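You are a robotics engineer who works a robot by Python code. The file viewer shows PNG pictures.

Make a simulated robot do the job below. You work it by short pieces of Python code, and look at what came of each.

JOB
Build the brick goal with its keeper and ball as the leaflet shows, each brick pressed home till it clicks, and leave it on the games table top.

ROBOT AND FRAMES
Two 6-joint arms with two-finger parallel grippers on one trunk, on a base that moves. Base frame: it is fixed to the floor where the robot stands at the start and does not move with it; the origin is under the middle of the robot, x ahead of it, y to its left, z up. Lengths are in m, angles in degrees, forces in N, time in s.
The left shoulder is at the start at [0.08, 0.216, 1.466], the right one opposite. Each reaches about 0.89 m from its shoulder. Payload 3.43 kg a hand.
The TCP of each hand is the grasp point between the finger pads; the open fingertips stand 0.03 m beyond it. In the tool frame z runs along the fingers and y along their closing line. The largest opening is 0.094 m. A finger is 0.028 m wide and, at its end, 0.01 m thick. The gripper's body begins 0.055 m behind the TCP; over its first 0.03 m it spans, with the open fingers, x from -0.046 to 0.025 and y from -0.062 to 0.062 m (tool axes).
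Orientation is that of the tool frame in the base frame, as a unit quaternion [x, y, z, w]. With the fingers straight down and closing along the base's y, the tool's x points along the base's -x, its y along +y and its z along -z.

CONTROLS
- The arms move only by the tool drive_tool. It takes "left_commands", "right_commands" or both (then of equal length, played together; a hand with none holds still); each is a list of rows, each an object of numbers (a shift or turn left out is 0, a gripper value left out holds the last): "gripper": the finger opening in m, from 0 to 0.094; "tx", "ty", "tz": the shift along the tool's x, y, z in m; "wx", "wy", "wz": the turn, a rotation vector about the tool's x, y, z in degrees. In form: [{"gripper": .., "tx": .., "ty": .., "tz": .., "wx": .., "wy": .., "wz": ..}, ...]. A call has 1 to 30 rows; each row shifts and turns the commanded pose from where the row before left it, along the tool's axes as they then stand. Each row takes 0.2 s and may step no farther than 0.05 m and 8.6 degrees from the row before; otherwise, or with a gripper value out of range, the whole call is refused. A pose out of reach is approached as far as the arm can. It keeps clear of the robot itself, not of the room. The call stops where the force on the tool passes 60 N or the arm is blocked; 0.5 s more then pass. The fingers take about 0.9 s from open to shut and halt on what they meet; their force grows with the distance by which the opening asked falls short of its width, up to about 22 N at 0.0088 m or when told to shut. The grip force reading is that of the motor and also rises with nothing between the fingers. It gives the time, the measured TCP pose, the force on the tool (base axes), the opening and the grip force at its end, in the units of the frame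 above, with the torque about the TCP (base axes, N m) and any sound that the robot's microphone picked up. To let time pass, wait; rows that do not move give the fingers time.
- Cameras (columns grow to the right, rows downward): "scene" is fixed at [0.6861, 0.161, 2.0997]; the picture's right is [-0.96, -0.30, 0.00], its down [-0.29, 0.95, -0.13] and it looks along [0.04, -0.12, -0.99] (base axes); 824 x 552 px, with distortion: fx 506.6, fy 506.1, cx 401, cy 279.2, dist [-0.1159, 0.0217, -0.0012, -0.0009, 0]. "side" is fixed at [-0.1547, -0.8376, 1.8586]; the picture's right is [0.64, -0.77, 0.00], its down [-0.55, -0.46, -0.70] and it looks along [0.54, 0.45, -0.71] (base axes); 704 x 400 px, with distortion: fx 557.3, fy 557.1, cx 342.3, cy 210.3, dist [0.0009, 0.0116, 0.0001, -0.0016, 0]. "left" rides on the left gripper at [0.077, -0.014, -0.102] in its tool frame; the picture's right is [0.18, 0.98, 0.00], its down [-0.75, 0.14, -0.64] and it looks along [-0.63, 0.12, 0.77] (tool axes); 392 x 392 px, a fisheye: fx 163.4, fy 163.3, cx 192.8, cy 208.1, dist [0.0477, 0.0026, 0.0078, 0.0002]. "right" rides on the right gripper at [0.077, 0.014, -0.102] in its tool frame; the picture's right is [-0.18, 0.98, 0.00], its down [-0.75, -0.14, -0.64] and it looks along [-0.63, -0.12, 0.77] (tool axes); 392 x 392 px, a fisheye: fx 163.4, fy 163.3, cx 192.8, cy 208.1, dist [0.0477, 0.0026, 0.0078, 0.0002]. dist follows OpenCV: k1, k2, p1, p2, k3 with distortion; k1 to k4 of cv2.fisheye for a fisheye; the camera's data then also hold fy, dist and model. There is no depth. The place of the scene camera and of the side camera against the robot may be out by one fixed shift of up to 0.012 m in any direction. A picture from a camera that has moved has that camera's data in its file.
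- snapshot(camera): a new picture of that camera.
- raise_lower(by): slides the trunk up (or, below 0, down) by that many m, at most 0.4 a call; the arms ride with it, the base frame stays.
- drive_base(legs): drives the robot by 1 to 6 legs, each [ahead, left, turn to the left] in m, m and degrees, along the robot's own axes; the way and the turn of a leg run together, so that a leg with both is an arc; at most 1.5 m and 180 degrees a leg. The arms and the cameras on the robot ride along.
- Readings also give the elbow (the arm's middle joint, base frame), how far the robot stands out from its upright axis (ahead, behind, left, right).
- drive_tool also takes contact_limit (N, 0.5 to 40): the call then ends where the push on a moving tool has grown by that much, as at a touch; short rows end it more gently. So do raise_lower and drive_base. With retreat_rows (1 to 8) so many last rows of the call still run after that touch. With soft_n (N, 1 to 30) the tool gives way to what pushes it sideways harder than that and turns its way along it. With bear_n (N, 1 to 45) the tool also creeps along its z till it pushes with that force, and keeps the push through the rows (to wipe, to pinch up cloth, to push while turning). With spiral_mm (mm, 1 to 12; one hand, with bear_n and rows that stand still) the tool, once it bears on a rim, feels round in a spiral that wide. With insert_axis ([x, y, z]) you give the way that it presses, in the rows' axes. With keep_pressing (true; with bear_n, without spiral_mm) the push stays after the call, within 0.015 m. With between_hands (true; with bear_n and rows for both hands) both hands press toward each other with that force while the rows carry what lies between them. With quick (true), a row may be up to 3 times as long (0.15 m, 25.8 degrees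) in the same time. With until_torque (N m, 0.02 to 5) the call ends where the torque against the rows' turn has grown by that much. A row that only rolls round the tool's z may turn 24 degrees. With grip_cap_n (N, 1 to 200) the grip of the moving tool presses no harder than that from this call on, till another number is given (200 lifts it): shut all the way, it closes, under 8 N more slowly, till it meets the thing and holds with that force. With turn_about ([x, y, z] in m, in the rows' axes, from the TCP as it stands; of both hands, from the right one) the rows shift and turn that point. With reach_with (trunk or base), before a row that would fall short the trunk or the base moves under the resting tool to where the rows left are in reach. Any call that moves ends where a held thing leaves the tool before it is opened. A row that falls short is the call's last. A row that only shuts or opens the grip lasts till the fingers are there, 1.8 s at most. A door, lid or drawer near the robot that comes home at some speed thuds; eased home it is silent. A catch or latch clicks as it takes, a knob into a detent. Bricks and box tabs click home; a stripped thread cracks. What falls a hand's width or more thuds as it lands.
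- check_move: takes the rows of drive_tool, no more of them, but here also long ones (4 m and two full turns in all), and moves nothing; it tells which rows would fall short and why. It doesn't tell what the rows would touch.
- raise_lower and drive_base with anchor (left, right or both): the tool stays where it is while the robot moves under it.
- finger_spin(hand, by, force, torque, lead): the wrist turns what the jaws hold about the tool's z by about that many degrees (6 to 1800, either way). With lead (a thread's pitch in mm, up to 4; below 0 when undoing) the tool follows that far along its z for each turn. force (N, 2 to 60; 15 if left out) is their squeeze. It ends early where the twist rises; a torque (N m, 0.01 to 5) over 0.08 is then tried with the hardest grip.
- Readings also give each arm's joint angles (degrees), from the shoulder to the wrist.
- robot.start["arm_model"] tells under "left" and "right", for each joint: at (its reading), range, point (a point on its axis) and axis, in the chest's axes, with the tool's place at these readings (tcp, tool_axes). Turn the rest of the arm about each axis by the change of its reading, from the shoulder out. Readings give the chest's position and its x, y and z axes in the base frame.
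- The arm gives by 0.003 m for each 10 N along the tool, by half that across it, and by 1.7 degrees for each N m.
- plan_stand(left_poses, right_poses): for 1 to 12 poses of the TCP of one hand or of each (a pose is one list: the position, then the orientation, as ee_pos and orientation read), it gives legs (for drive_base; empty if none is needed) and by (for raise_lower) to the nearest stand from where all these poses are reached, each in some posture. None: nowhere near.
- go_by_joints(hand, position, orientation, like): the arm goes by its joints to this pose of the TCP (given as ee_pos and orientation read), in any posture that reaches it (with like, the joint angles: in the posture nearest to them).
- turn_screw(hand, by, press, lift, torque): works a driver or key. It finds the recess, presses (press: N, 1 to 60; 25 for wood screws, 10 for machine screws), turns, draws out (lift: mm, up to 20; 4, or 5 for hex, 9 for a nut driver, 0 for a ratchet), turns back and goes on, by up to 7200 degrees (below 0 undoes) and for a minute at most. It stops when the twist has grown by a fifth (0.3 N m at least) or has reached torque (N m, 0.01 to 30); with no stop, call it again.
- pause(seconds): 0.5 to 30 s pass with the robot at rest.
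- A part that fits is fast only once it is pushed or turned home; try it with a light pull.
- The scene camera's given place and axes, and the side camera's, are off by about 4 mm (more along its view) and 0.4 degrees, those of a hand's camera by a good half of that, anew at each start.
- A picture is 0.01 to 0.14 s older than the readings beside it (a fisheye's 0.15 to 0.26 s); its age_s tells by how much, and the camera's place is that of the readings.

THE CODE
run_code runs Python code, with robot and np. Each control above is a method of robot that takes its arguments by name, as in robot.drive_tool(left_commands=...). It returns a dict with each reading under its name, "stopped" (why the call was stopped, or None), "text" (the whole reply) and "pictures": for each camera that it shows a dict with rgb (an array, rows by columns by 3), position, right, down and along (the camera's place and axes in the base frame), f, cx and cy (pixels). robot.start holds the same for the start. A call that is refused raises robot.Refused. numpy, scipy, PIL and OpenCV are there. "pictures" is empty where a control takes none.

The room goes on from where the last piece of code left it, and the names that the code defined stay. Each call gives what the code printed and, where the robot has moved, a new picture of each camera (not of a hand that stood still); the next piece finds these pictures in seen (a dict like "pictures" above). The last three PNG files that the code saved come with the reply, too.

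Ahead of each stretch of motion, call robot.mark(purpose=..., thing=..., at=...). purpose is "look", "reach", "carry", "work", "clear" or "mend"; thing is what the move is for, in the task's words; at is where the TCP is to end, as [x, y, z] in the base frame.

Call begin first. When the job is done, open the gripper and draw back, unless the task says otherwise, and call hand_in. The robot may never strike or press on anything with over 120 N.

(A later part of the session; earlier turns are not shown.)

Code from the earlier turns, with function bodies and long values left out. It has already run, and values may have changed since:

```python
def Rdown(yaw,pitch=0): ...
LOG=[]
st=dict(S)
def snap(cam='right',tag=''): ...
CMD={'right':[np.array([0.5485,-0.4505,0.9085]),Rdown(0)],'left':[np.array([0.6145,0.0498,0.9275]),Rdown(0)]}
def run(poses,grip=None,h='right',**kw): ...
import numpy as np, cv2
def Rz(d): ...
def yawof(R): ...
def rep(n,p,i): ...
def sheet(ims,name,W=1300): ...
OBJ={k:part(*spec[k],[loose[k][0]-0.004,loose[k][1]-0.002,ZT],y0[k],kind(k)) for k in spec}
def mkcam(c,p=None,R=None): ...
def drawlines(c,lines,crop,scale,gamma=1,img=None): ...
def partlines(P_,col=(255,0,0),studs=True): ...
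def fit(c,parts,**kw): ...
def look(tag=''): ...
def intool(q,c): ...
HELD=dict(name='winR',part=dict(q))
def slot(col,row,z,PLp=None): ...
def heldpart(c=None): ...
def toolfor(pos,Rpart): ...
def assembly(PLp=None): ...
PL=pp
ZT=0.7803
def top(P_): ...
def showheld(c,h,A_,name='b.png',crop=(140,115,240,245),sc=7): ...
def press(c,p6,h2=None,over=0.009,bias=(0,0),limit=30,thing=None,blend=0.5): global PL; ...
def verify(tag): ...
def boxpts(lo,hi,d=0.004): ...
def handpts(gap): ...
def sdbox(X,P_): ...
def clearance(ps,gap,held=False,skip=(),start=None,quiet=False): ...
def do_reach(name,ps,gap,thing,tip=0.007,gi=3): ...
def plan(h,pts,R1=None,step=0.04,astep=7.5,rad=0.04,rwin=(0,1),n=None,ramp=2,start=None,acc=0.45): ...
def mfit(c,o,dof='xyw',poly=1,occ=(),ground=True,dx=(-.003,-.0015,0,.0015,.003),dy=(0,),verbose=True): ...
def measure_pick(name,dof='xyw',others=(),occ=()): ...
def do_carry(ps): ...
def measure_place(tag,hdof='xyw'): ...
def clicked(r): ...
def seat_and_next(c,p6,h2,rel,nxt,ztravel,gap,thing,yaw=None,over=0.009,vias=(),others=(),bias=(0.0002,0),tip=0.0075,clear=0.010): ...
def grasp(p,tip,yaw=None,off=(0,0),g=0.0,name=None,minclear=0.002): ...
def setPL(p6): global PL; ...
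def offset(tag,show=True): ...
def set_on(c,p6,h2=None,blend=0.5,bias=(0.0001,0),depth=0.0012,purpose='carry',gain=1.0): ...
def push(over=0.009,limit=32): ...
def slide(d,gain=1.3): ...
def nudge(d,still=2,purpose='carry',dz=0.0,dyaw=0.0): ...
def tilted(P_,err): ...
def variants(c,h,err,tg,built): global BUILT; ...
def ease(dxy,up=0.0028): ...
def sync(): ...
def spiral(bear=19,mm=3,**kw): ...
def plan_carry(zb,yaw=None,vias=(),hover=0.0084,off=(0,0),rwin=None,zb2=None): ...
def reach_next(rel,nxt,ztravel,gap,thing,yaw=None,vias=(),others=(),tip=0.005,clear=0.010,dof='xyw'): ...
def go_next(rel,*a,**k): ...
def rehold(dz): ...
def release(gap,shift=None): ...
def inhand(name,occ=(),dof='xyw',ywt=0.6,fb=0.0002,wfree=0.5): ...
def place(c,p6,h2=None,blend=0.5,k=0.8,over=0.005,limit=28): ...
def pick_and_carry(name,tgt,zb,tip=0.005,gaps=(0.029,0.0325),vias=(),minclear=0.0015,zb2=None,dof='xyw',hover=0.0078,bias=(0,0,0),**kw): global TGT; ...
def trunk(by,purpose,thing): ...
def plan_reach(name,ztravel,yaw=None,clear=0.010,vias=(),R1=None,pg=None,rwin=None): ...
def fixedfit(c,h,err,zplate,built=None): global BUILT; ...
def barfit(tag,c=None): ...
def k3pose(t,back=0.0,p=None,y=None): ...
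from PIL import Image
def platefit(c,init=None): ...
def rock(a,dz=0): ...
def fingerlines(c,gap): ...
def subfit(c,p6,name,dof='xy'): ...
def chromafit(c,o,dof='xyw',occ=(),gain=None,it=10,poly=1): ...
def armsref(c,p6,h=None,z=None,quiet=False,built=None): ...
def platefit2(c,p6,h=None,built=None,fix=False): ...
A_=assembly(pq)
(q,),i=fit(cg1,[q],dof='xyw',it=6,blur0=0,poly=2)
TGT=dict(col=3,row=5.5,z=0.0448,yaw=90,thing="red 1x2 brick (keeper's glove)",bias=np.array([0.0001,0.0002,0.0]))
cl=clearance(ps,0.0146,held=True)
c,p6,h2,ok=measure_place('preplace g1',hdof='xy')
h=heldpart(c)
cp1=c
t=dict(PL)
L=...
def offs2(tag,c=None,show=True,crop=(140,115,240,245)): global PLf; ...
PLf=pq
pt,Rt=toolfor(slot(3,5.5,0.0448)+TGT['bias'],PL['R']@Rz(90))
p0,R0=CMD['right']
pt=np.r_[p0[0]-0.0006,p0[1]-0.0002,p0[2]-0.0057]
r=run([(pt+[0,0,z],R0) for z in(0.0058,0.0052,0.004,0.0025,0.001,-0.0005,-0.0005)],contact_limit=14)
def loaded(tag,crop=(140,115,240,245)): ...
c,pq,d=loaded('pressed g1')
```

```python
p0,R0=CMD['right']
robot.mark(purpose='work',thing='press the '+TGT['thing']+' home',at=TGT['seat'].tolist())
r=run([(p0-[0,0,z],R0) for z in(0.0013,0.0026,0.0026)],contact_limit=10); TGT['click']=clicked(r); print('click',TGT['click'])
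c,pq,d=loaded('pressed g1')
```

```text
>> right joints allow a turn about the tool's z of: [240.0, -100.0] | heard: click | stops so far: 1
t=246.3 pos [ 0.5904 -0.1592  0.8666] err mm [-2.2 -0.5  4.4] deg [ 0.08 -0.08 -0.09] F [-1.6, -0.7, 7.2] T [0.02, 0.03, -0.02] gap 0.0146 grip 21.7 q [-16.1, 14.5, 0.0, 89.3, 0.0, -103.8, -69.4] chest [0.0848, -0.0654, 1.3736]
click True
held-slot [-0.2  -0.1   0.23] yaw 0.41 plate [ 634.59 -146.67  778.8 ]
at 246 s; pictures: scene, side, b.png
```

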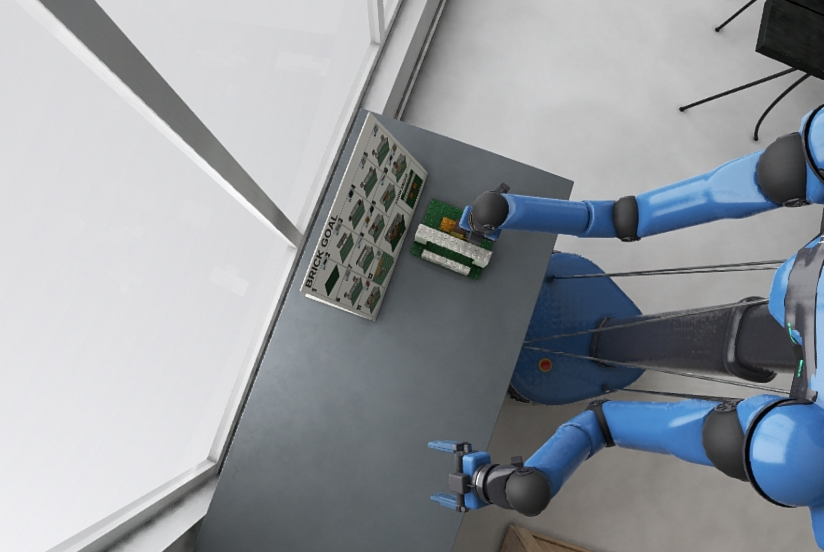

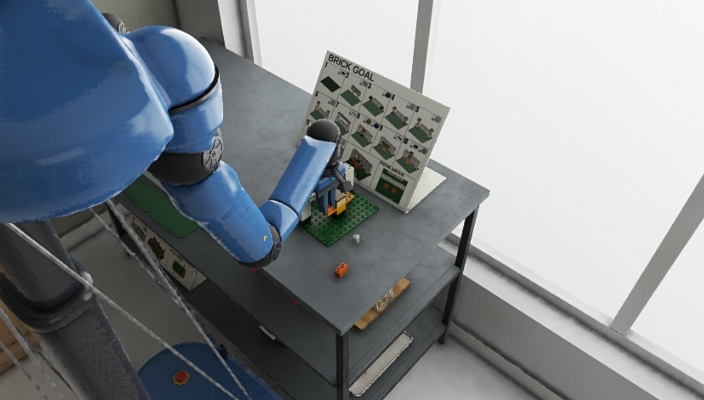

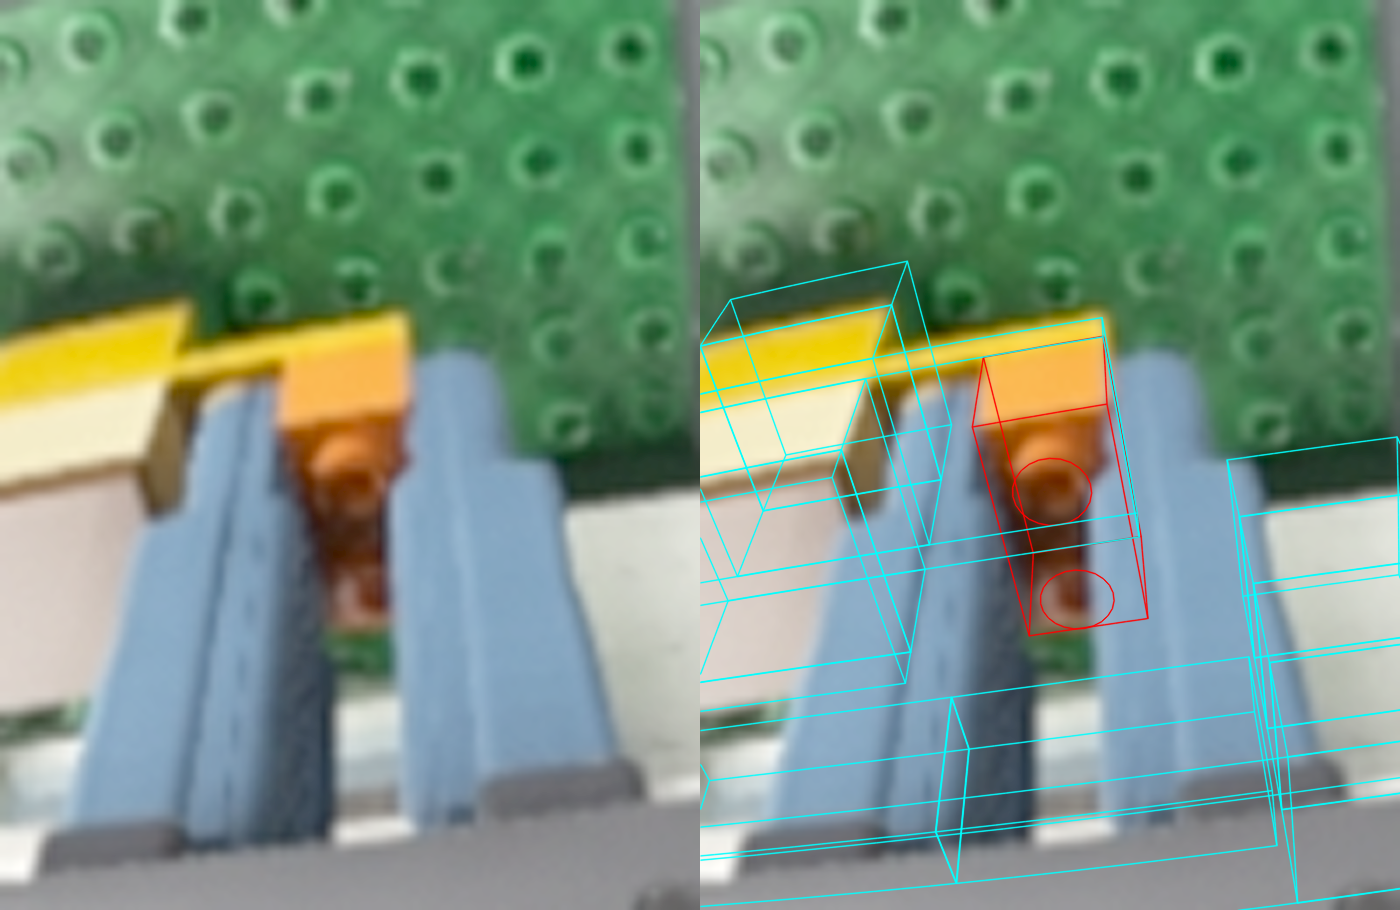

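```python
TGT['loaded']=True; TGT['seat'][2]+=0.0006
release(0.021)
p0,R0=CMD['right']; o=OBJ['g2']; o['p']=np.array([0.4905,-0.2948,ZT]); o['R']=Rz(5.7)
pg=np.r_[o['p'][:2],ZT+top(o)+0.007+0.03]
pts=[np.r_[p0[0]-0.0003,p0[1]-0.003,p0[2]+0.028],np.array([0.56,-0.205,p0[2]+0.026]),np.array([0.505,-0.275,0.868]),pg+[0.002,0.003,0.012],pg]
ps=plan('right',pts,Rdown(5.7),rad=0.012,step=0.034,acc=0.38,rwin=(0.22,0.93)); ps=ps+[ps[-1]]*2; print(len(ps))
clearance(ps[:1],0.021); cl=clearance(ps[1:],0.021,start=ps[0]); assert cl>0.002
do_reach('g2',ps,0.032,"red 1x2 brick (keeper's other glove)",tip=0.005,gi=5)
c,p,ok=measure_pick('g2',others=('ball',)); print(ok)
A_=assembly(PLf); (pq,),i=fit(c,A_[:1],occ=A_[1:],dof='xyzw',poly=2,it=10,ss=2,blur0=2); rep('plate',pq,i); print(i['n'])
```

```text
>> right joints allow a turn about the tool's z of: [240.0, -100.0] | stops so far: 1
t=247.6 pos [ 0.5907 -0.1591  0.8663] err mm [-1.9 -0.4  0.7] deg [-0.08 -0.08 -0.09] F [-0.3, -0.2, 0.4] T [0.01, -0.02, -0.02] gap 0.0205 grip 0.0 q [-16.1, 14.4, 0.0, 89.5, -0.1, -103.9, -69.4] chest [0.085, -0.0659, 1.3732]
18
clear mm: [('b_g1', 1.3), ('b_arms', 2.4), ('b_tan', 4.8), ('b_tile', 4.8), ('b_org', 10.0), ('b_bar', 17.8)]
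clear mm: [('b_g1', 0.6), ('b_tan', 5.0), ('b_tile', 5.0), ('g2', 7.5), ('b_arms', 14.8), ('b_bar', 19.4)]
Traceback (most recent call last):
  File "code123", line 7, in <module>
    clearance(ps[:1],0.021); cl=clearance(ps[1:],0.021,start=ps[0]); assert cl>0.002
                                                                            ^^^^^^^^
AssertionError
at 248 s; pictures: scene, right, side
```

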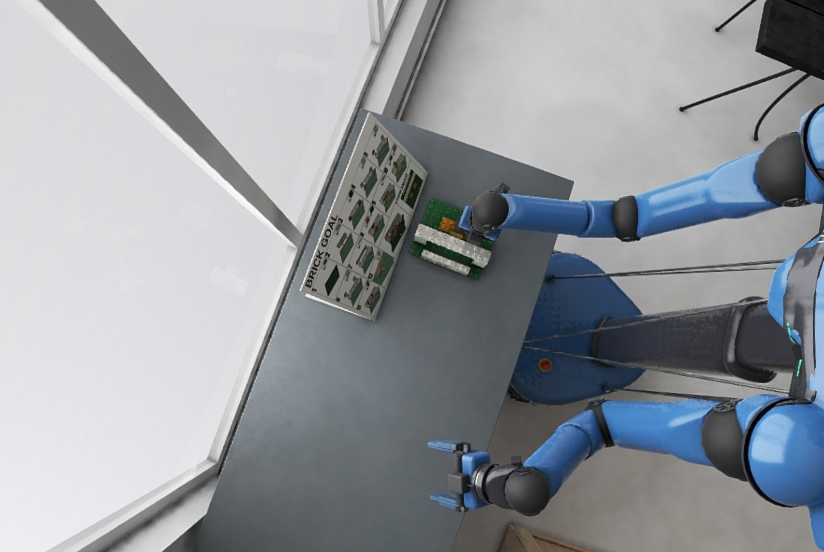

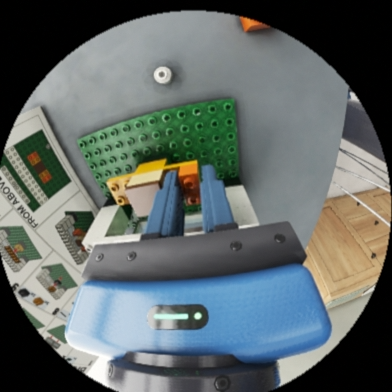

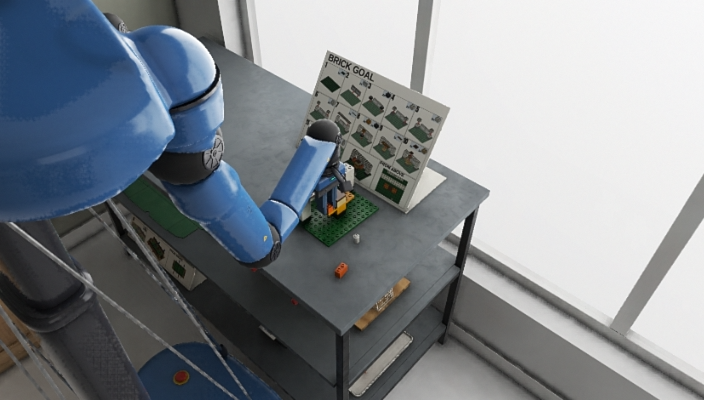

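```python
PL['p'][:2]=[0.6343,-0.1467]
fr=PL['R']@[0,-1,0]
pts=[p0+fr*0.004+[0,0,0.031],p0+fr*0.035+[-0.004,0,0.030],np.array([0.51,-0.275,0.868]),pg+[0.002,0.003,0.012],pg]
ps=plan('right',pts,Rdown(5.7),rad=0.014,step=0.034,acc=0.38,rwin=(0.24,0.93)); ps=ps+[ps[-1]]*2; print(len(ps))
c0=clearance([tuple(CMD['right'])],0.021); cl=clearance(ps,0.021); assert cl>c0-0.0002
do_reach('g2',ps,0.032,"red 1x2 brick (keeper's other glove)",tip=0.005,gi=5)
c,p,ok=measure_pick('g2',others=('ball',)); print(ok)
A_=assembly(PLf); (pq,),i=fit(c,A_[:1],occ=A_[1:],dof='xyzw',poly=2,it=10,ss=2,blur0=2); rep('plate',pq,i); print(i['n'])
```

```text
18
clear mm: [('b_arms', 1.5), ('b_g1', 2.0), ('b_tan', 4.1), ('b_tile', 4.1), ('b_org', 8.9), ('b_bar', 17.4)]
clear mm: [('b_g1', 1.8), ('b_arms', 2.4), ('b_tan', 4.1), ('b_tile', 4.1), ('g2', 7.5), ('b_org', 9.8)]
  >> right joints allow a turn about the tool's z of: [180.0, -160.0] | stops so far: 1
t=251.3 pos [ 0.4884 -0.2943  0.8417] err mm [-2.1  0.5  0.8] deg [ 0.24 -0.22 -0.2 ] F [0.7, 0.3, -0.6] T [0.0, 0.01, 0.0] gap 0.0316 grip 0.0 q [2.3, -4.8, 0.0, 108.3, 0.1, -103.3, -7.8] chest [0.085, -0.0659, 1.3732]
pose err [-1.4   0.26  1.3   0.17 -0.18 -0.22]
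g2 p [ 488.49 -294.07  780.3 ] yaw 5.17 tilt [0. 0.] res 3.24 sd [0.1  0.1  0.45] last 0.03
   free z p [ 488.71 -294.07  779.91] yaw 5.21 tilt [0. 0.] res 3.26 sd [0.7  0.12 0.46 1.25] last 0.08
shift mm 2.1
numpy/_core/fromnumeric.py:3860: RuntimeWarning: Mean of empty slice.
  return _methods._mean(a, axis=axis, dtype=dtype,
numpy/_core/_methods.py:144: RuntimeWarning: invalid value encountered in scalar divide
  ret = ret.dtype.type(ret / rcount)
Traceback (most recent call last):
  File "code124", line 7, in <module>
    c,p,ok=measure_pick('g2',others=('ball',)); print(ok)
           ~~~~~~~~~~~~^^^^^^^^^^^^^^^^^^^^^^^
  File "code32", line 9, in measure_pick
    (q,),j=fit(c,[OBJ[k]],dof='xyw' if k!='ball' else 'xy',it=10,blur0=2.0,poly=1); rep('  '+k,q,j); OBJ[k]=q
           ~~~^^^^^^^^^^^^^^^^^^^^^^^^^^^^^^^^^^^^^^^^^^^^^^^^^^^^^^^^^^^^^^^^^^^^
  File "code14", line 6, in fit
    ps,i=_fit(t,parts,**kw)
         ~~~~^^^^^^^^^^^^^^
  File "code11", line 141, in fit
    J=np.stack(J,-1); Jf=J.reshape(len(J),-1); Jf=Jf-Fv@np.linalg.solve(G,(Fv*w[:,None]).T@Jf); J=Jf.reshape(J.shape)
                         ~~~~~~~~~^^^^^^^^^^^
ValueError: cannot reshape array of size 0 into shape (0,newaxis)
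at 251 s; pictures: scene, right, side
```

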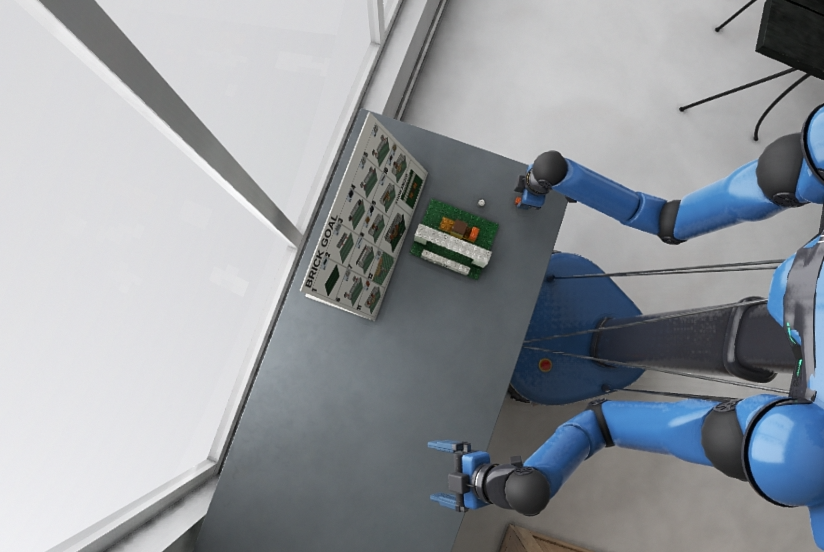

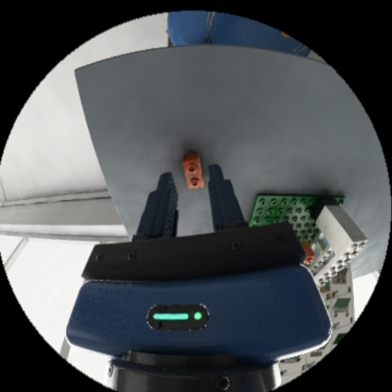

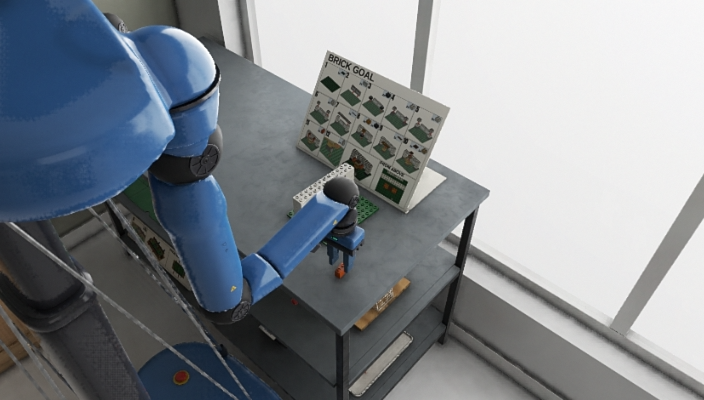

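```python
L_=[l for l in LOG if l['tag']=='pre g2'][-1]; c=mkcam(L_,*L_['cmd'])
t=dict(OBJ['g2']); t['p']=np.array([0.4892,-0.294,0.7791]); t['R']=Rz(5.5)
(t,),i=fit(c,[t],dof='xy',it=8,blur0=0.8,poly=2); rep('g2',t,i); OBJ['g2']=t
t0=dict(PLf); t0['p']=np.array([0.6325,-0.1455,0.779])
(pq,),i=fit(c,[t0],occ=assembly(t0)[1:],dof='xyzw',poly=1,it=10,ss=2,blur0=2); rep('plate',pq,i); print(i['n'])
r=grasp(t,0.0064,off=(0,0.0005))
cg2=look('grasp g2')
(pq2,),i=fit(cg2,[pq],occ=assembly(pq)[1:],dof='xyzw',poly=1,it=10,ss=2,blur0=2); rep('plate',pq2,i); v0=i['vis']
q,i=mfit(cg2,t,'xyw',poly=2,dx=(-.002,0,.002))
(q,),i=fit(cg2,[q],dof='xyw',it=6,blur0=0,poly=2); rep('g2 held',q,i); print('in tool',(intool(q,cg2)[0]*1000).round(2))
sheet([i['vis'],v0],'a.png',800)
Image.fromarray(np.hstack([drawlines(cg2,[],(163,152,220,215),12,.7),drawlines(cg2,partlines(q),(163,152,220,215),12,.7)])).save('b.png')
```

```text
g2 p [ 489.14 -294.13  779.1 ] yaw 5.5 tilt [0. 0.] res 3.23 sd [0.1  0.09] last 0.01
plate p [ 635.19 -141.8   773.76] yaw -3.63 tilt [0. 0.] res 5.9 sd [0.62 0.66 0.76 0.21] last 0.28
1792
clear mm: [('g2', 7.3), ('plate', 57.5), ('b_g1', 78.2), ('ball', 81.9), ('b_arms', 84.5), ('b_bar', 100.9)]
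  >> right joints allow a turn about the tool's z of: [180.0, -160.0] | stops so far: 1
t=252.9 pos [ 0.4867 -0.2937  0.8165] err mm [-2.4 -0.1  1. ] deg [ 0.12 -0.11  0.  ] F [0.3, -0.2, -1.1] T [0.02, -0.04, -0.01] gap 0.0146 grip 21.5 q [2.2, -5.4, 0.0, 104.3, 0.1, -98.7, -7.8] chest [0.0849, -0.066, 1.3732]
pose err [-1.95 -0.19  0.5   0.12 -0.15 -0.03]
plate p [ 637.08 -141.13  773.52] yaw -3.43 tilt [0. 0.] res 4.01 sd [0.51 0.66 0.56 0.2 ] last 0.25
[(3.46, [491.7, -294.4], np.float64(3.8)), (2.92, [489.4, -293.9], np.float64(11.1)), (3.36, [488.0, -294.0], np.float64(11.6))]
g2 held p [ 489.35 -293.9   779.1 ] yaw 10.96 tilt [0. 0.] res 2.01 sd [0.12 0.14 0.85] last 0.02
in tool [-0.23 -0.29 36.4 ]
at 253 s; pictures: scene, right, side, a.png, b.png
```

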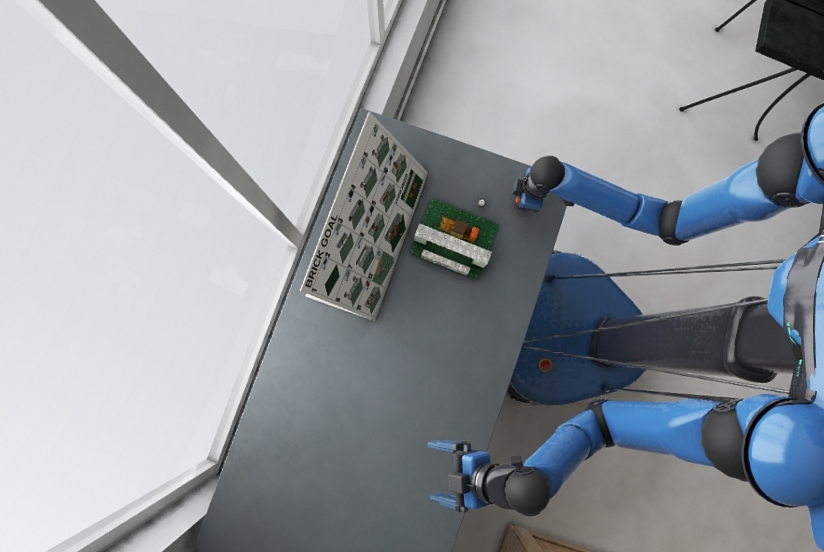

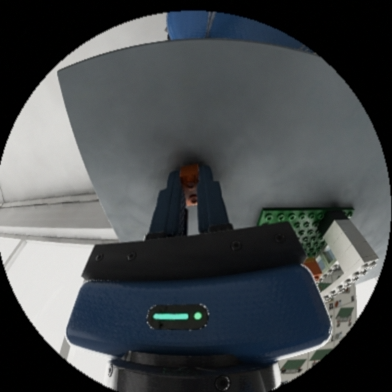

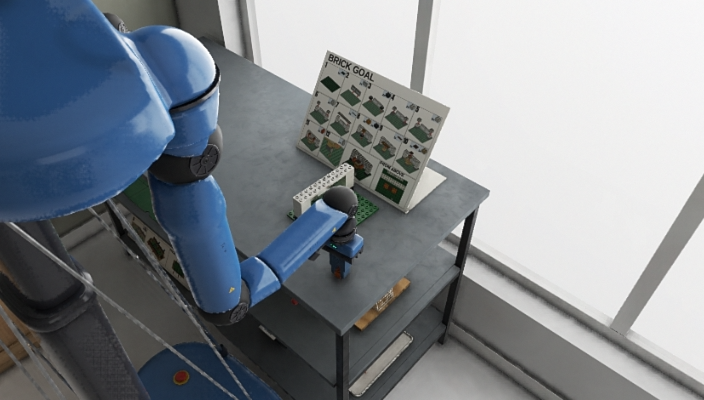

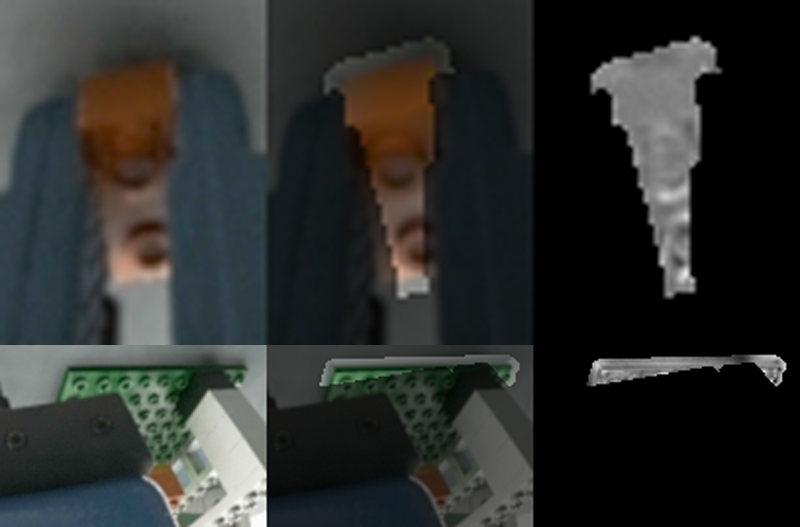

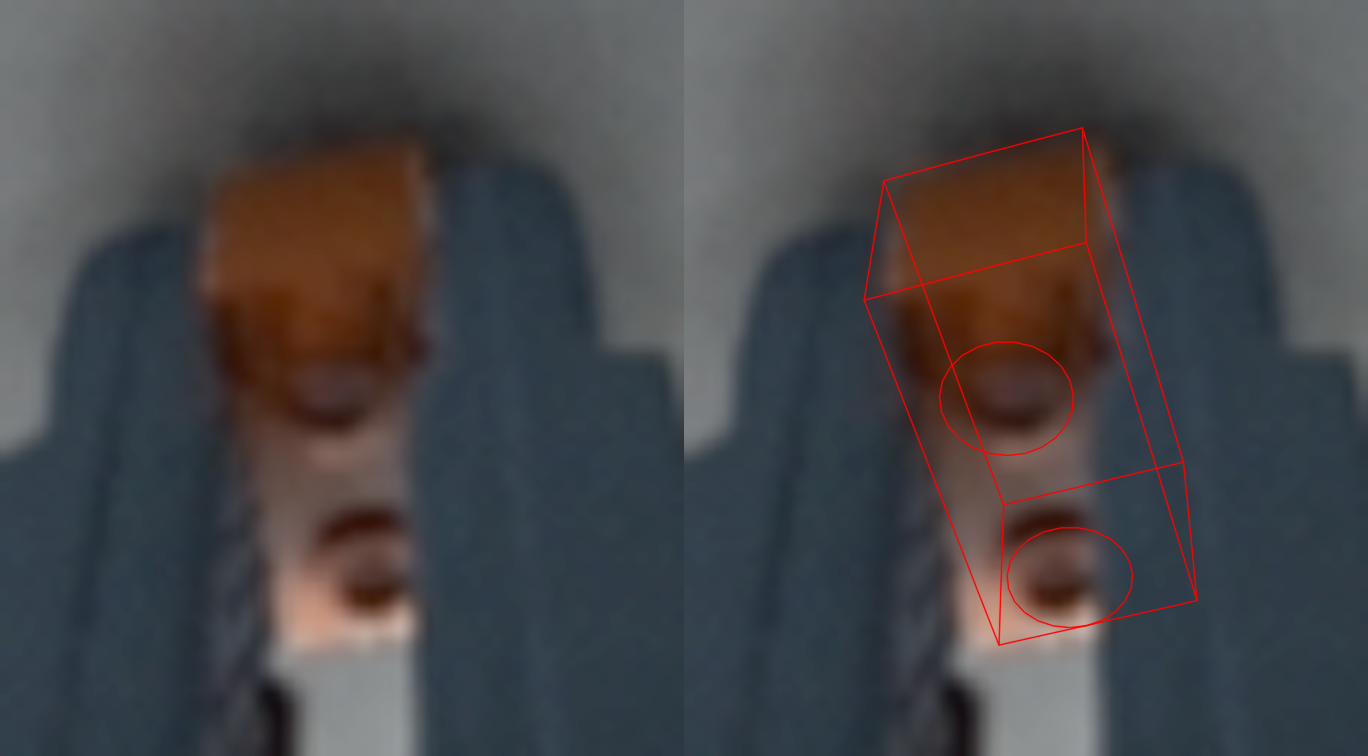

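```python
HELD.clear(); HELD.update(name='g2',part=dict(q)); HELD['p']=np.array([-0.0001,-0.00055,0.0361]); HELD['R']=cg2['R'].T@Rz(5.5)
TGT=dict(col=8,row=5.5,z=0.0448,yaw=90,thing="red 1x2 brick (keeper's other glove)",bias=np.array([-0.0001,0.0,0.0])); PL['p'][2]=0.7789
pt,Rt=toolfor(slot(8,5.5,0.0448)+[0.0003,0.0,0.0072],PL['R']@Rz(90)); p0=CMD['right'][0]; print(pt)
pts=[np.r_[p0[:2],0.845],np.array([0.54,-0.275,0.876]),pt+fr*0.048+[-0.002,0,0.0075],pt+fr*0.001+[0,0,0.0075],pt]
ps=plan('right',pts,Rt,rad=0.02,step=0.034,acc=0.28,rwin=(0.1,0.74)); ps=ps+[ps[-1]]*2; print(len(ps))
cl=clearance(ps,0.0146,held=True); assert cl>0.0025
do_carry(ps)
PLf=dict(PL); c,pq,d=offs2('preplace g2'); cp2=c
h=heldpart(c); (h2,),i=fit(c,[h],dof='xy',it=8,blur0=0.7,poly=2,ground=False); print('held seen-pred',((h2['p']-h['p'])*1000).round(2),'(g1 gave -0.28 -0.09)')
L=partlines(pq,(255,0,0))
for P_ in assembly(pq)[-4:]: L+=partlines(P_,(0,255,255),studs=P_['nx']==6)
Image.fromarray(drawlines(c,L,(120,80,310,220),8,.6)).save('a.png')
la=[l for l in LOG if l['tag']=='aim g1'][-1]
Image.fromarray(np.hstack([drawlines(la,[],(170,152,210,215),14,.7),drawlines(c,[],(170,152,210,215),14,.7)])).save('c.png')
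```

```text
[ 0.6726 -0.166   0.8734]
20
clear mm: [('b_arms', 2.8), ('b_tan', 3.2), ('b_tile', 3.2), ('b_org', 16.6), ('b_bar', 17.0), ('b_w4', 18.9)]
  >> right joints allow a turn about the tool's z of: [240.0, -100.0] | stops so far: 1
t=257.0 pos [ 0.6693 -0.1672  0.8746] err mm [-3.3 -1.2  1.2] deg [ 0.32 -0.01  0.07] F [-0.3, -0.3, 0.3] T [0.0, -0.01, 0.02] gap 0.0145 grip 22.3 q [-12.6, 27.2, 0.0, 71.7, 0.3, -98.8, -72.8] chest [0.085, -0.066, 1.3732]
pose err [-2.12 -1.57  1.65  0.32  0.09  0.09]
held-slot [-1.06 -1.12  7.25] yaw 0.03 plate [ 635.67 -145.56  778.85]
held seen-pred [-0.07  0.91  0.  ] (g1 gave -0.28 -0.09)
at 257 s; pictures: scene, right, side, b.png, a.png, c.png
```

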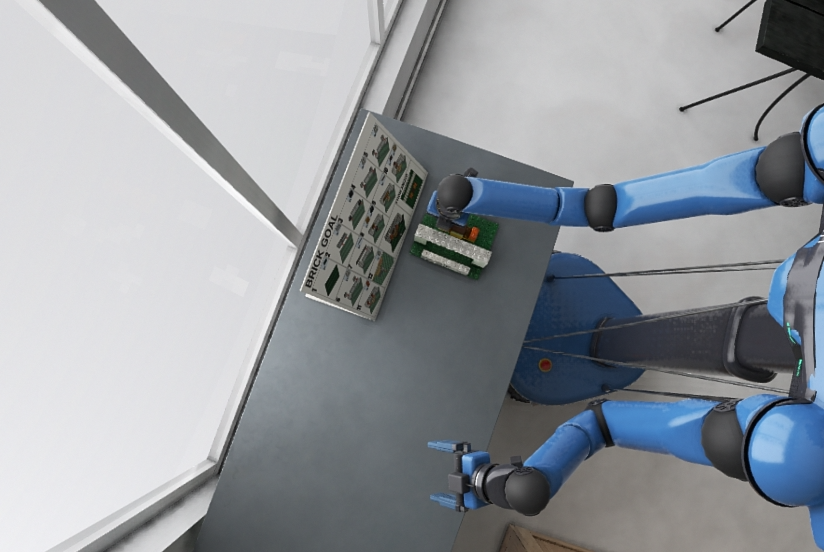

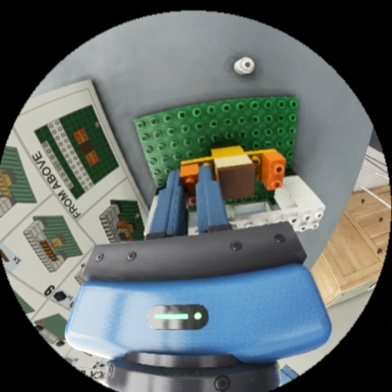

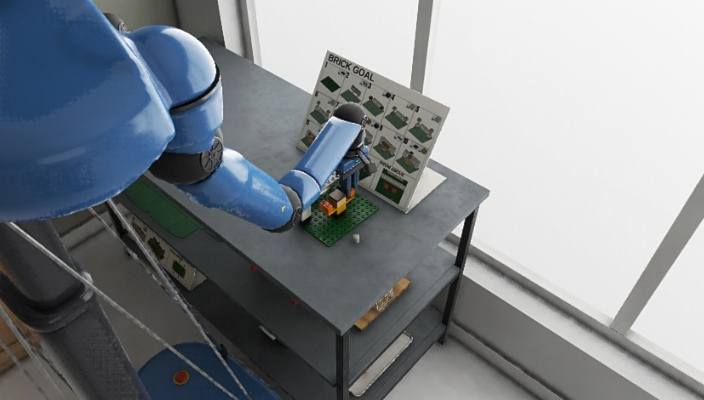

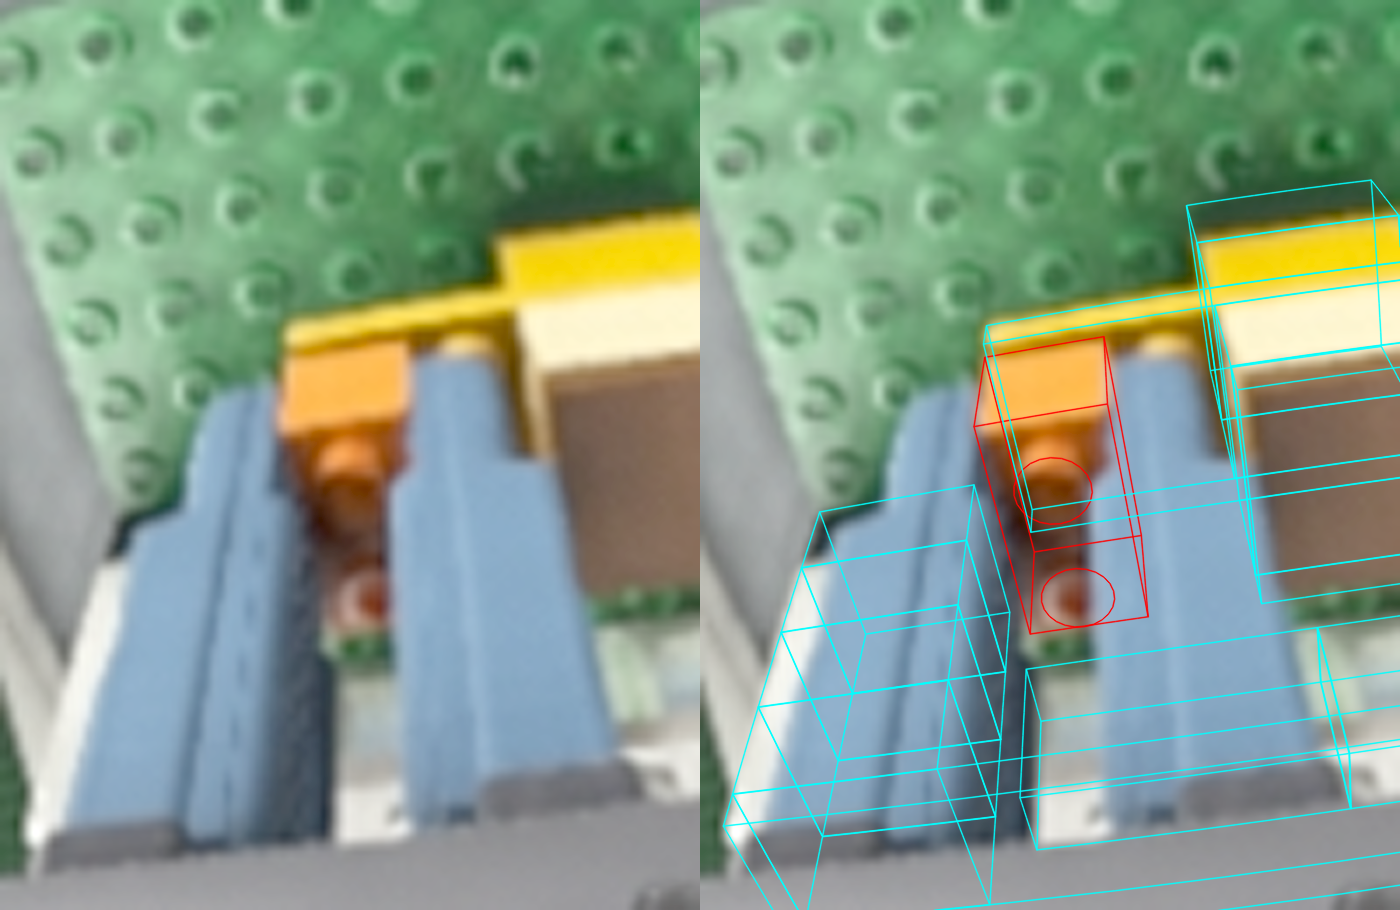

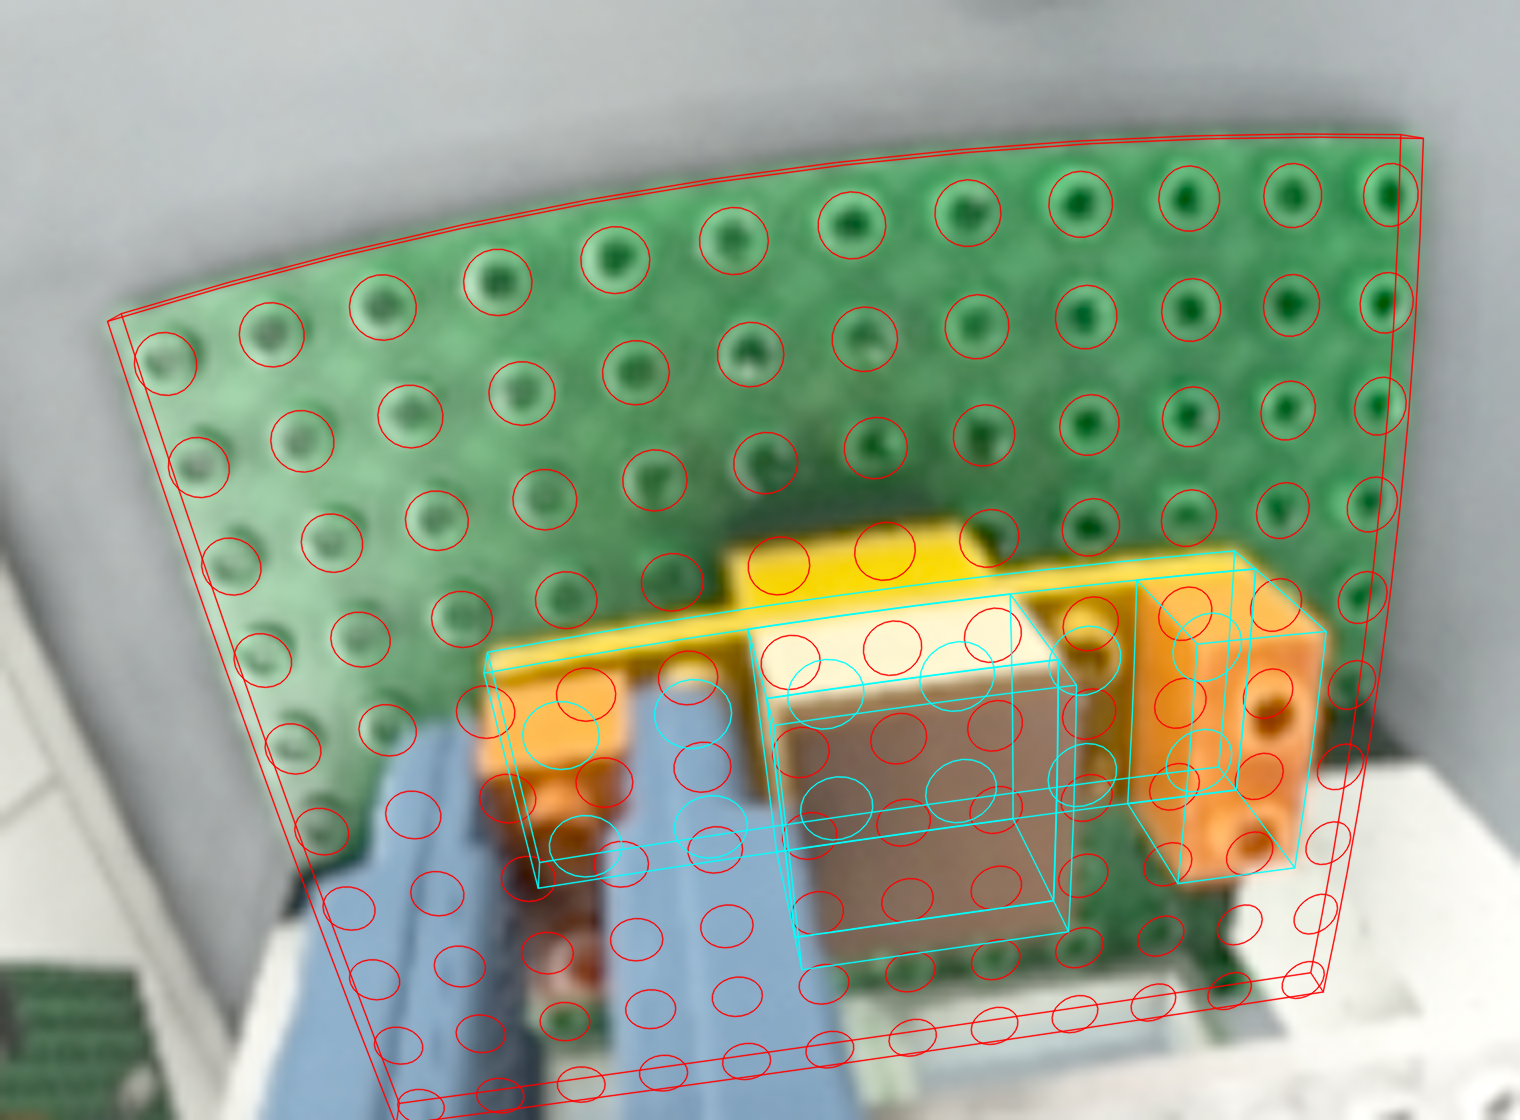

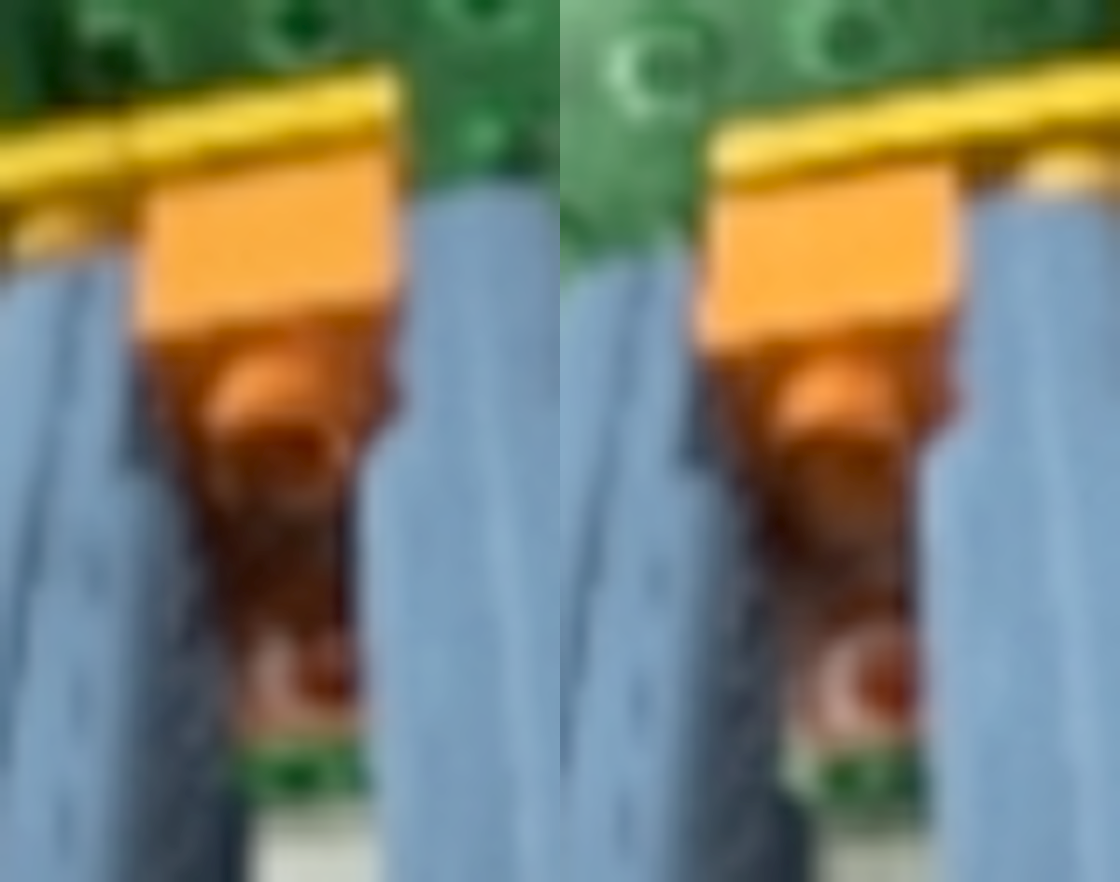

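```python
HELD['p']=np.array([-0.00103,-0.00055,0.0361]); setPL(pq)
p0,R0=CMD['right']; pt=np.r_[p0[0]+0.0005,p0[1]-0.0001,p0[2]-0.00725]; TGT['seat']=pt
robot.mark(purpose='carry',thing=TGT['thing']+' onto its studs',at=pt.tolist())
run([(pt+[0,0,0.0066],R0),(pt+[0,0,0.0062],R0),(pt+[0,0,0.006],R0)])
c,pq,d=offs2('aim g2')
e=d-np.array([-0.00015,0.0001,0]); assert np.linalg.norm(e[:2])<0.0015
p0,R0=CMD['right']; pt=np.r_[p0[:2]-0.75*e[:2],p0[2]-d[2]]; TGT['seat']=pt
robot.mark(purpose='work',thing='press the '+TGT['thing']+' home',at=pt.tolist())
r=run([(pt+[0,0,z],R0) for z in(0.0058,0.0052,0.004,0.0025,0.001,-0.0005,-0.002,-0.002)],contact_limit=13); TGT['click']=clicked(r); print('click',TGT['click'])
c,pq,d=loaded('pressed g2')
```

```text
>> right joints allow a turn about the tool's z of: [240.0, -100.0] | stops so far: 1
t=258.0 pos [ 0.6695 -0.1676  0.8737] err mm [-3.6 -1.5  1.6] deg [ 0.16 -0.01  0.07] F [-0.3, 0.2, 0.4] T [0.03, 0.04, -0.02] gap 0.0145 grip 22.4 q [-12.7, 27.4, 0.0, 71.0, 0.3, -98.5, -72.7] chest [0.0849, -0.0659, 1.3732]
pose err [-1.82 -0.97  1.2   0.23  0.08  0.15]
held-slot [-0.32  0.37  6.14] yaw 0.1 plate [ 635.53 -146.18  778.71]
  >> right joints allow a turn about the tool's z of: [240.0, -100.0] | stops so far: 1
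t=259.8 pos [ 0.6727 -0.1668  0.8678] err mm [-0.5 -0.5  3.8] deg [ 0.32 -0.01  0.07] F [0.2, 0.3, 4.4] T [0.0, -0.03, -0.03] gap 0.0145 grip 21.6 q [-12.6, 27.5, 0.0, 70.0, 0.3, -97.4, -72.7] chest [0.0845, -0.0644, 1.3739]
click False
held-slot [0.36 0.76 1.13] yaw 0.16 plate [ 635.   -146.73  777.49]
at 260 s; pictures: scene, right, side, b.png
```

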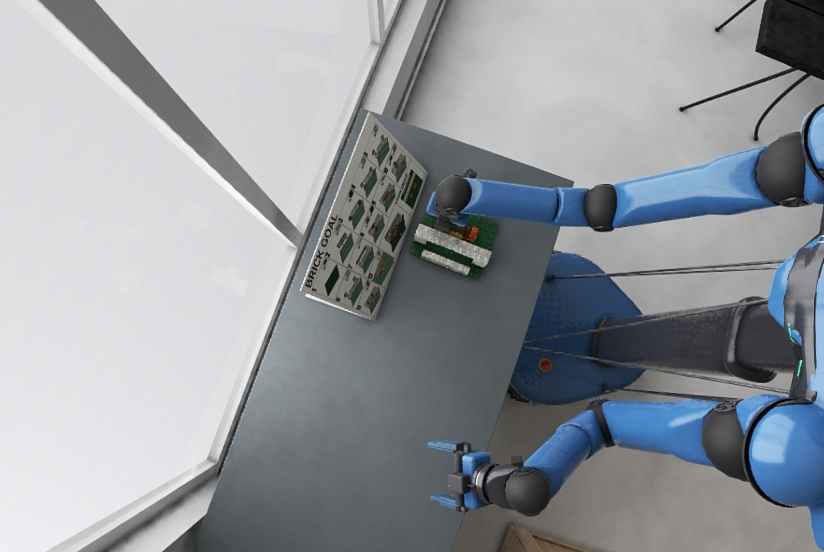

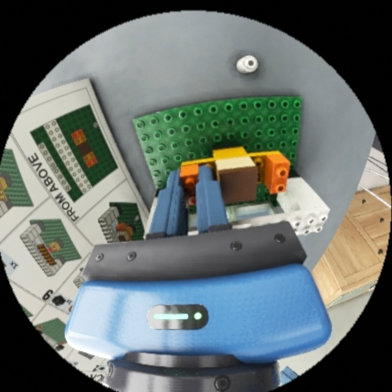

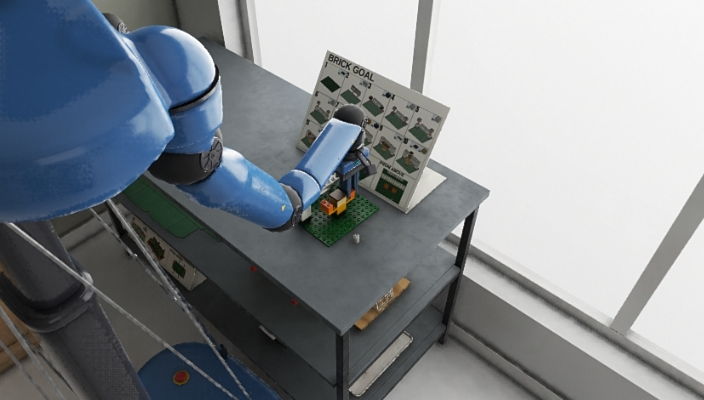

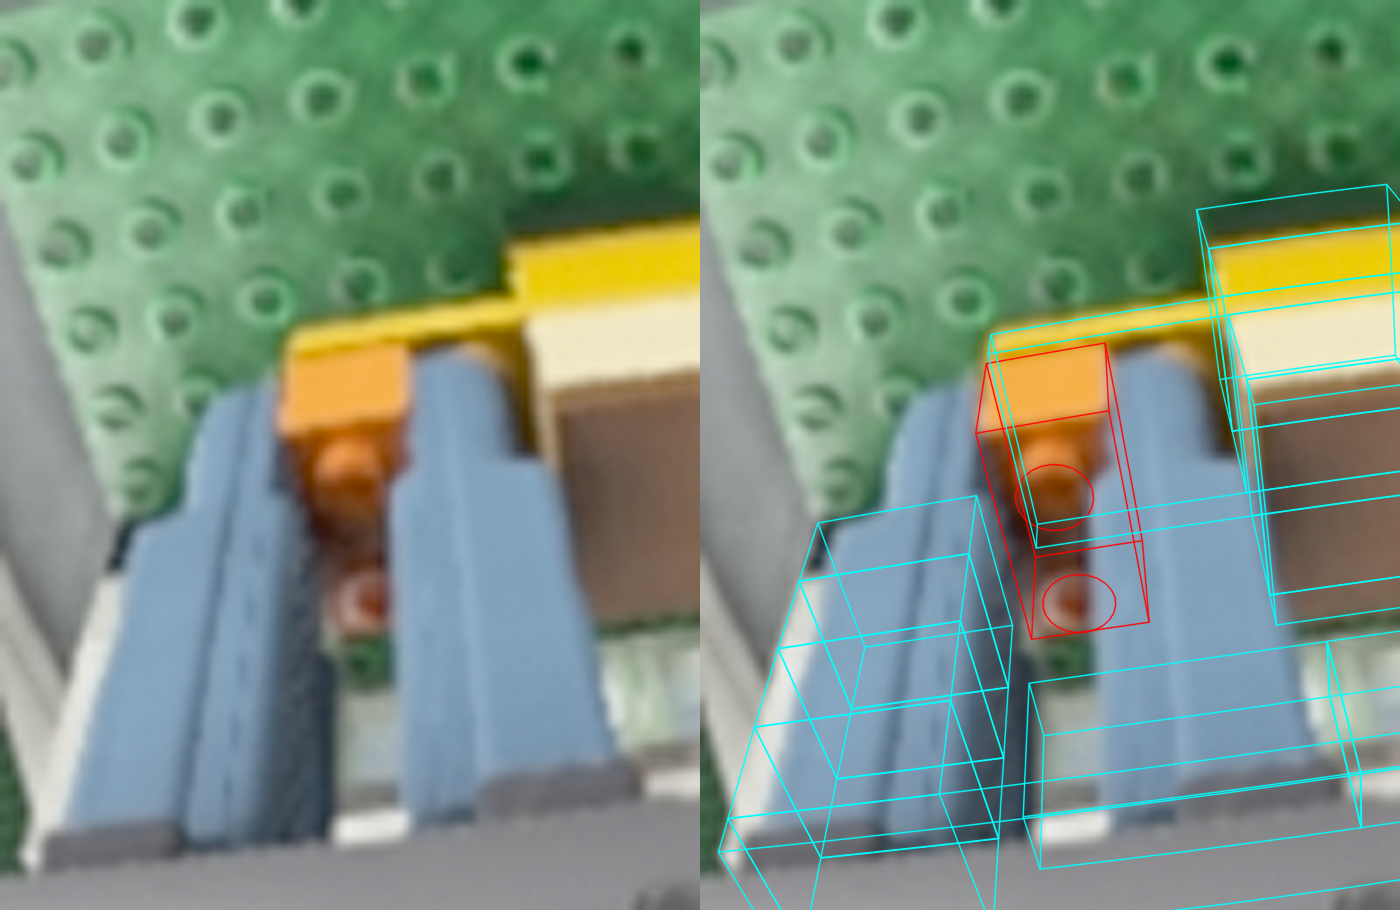

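```python
p0,R0=CMD['right']
robot.mark(purpose='work',thing='press the '+TGT['thing']+' home',at=TGT['seat'].tolist())
r=run([(p0-[0,0,z],R0) for z in(0.0013,0.0026,0.0026)],contact_limit=8); TGT['click']=clicked(r); print('click',TGT['click'])
c,pq,d=loaded('pressed g2')
```

```text
>> right joints allow a turn about the tool's z of: [240.0, -100.0] | heard: pop | stops so far: 1
t=260.6 pos [ 0.6717 -0.1683  0.8657] err mm [-1.5 -2.   4.3] deg [0.25 0.07 0.07] F [-1.2, -0.7, 7.4] T [-0.07, 0.07, -0.02] gap 0.0145 grip 21.8 q [-12.7, 27.7, 0.0, 69.2, 0.2, -97.0, -72.7] chest [0.084, -0.0643, 1.3739]
click False
held-slot [ 0.72  0.57 -1.02] yaw 0.12 plate [ 634.62 -146.57  778.34]
at 261 s; pictures: scene, side, b.png
```

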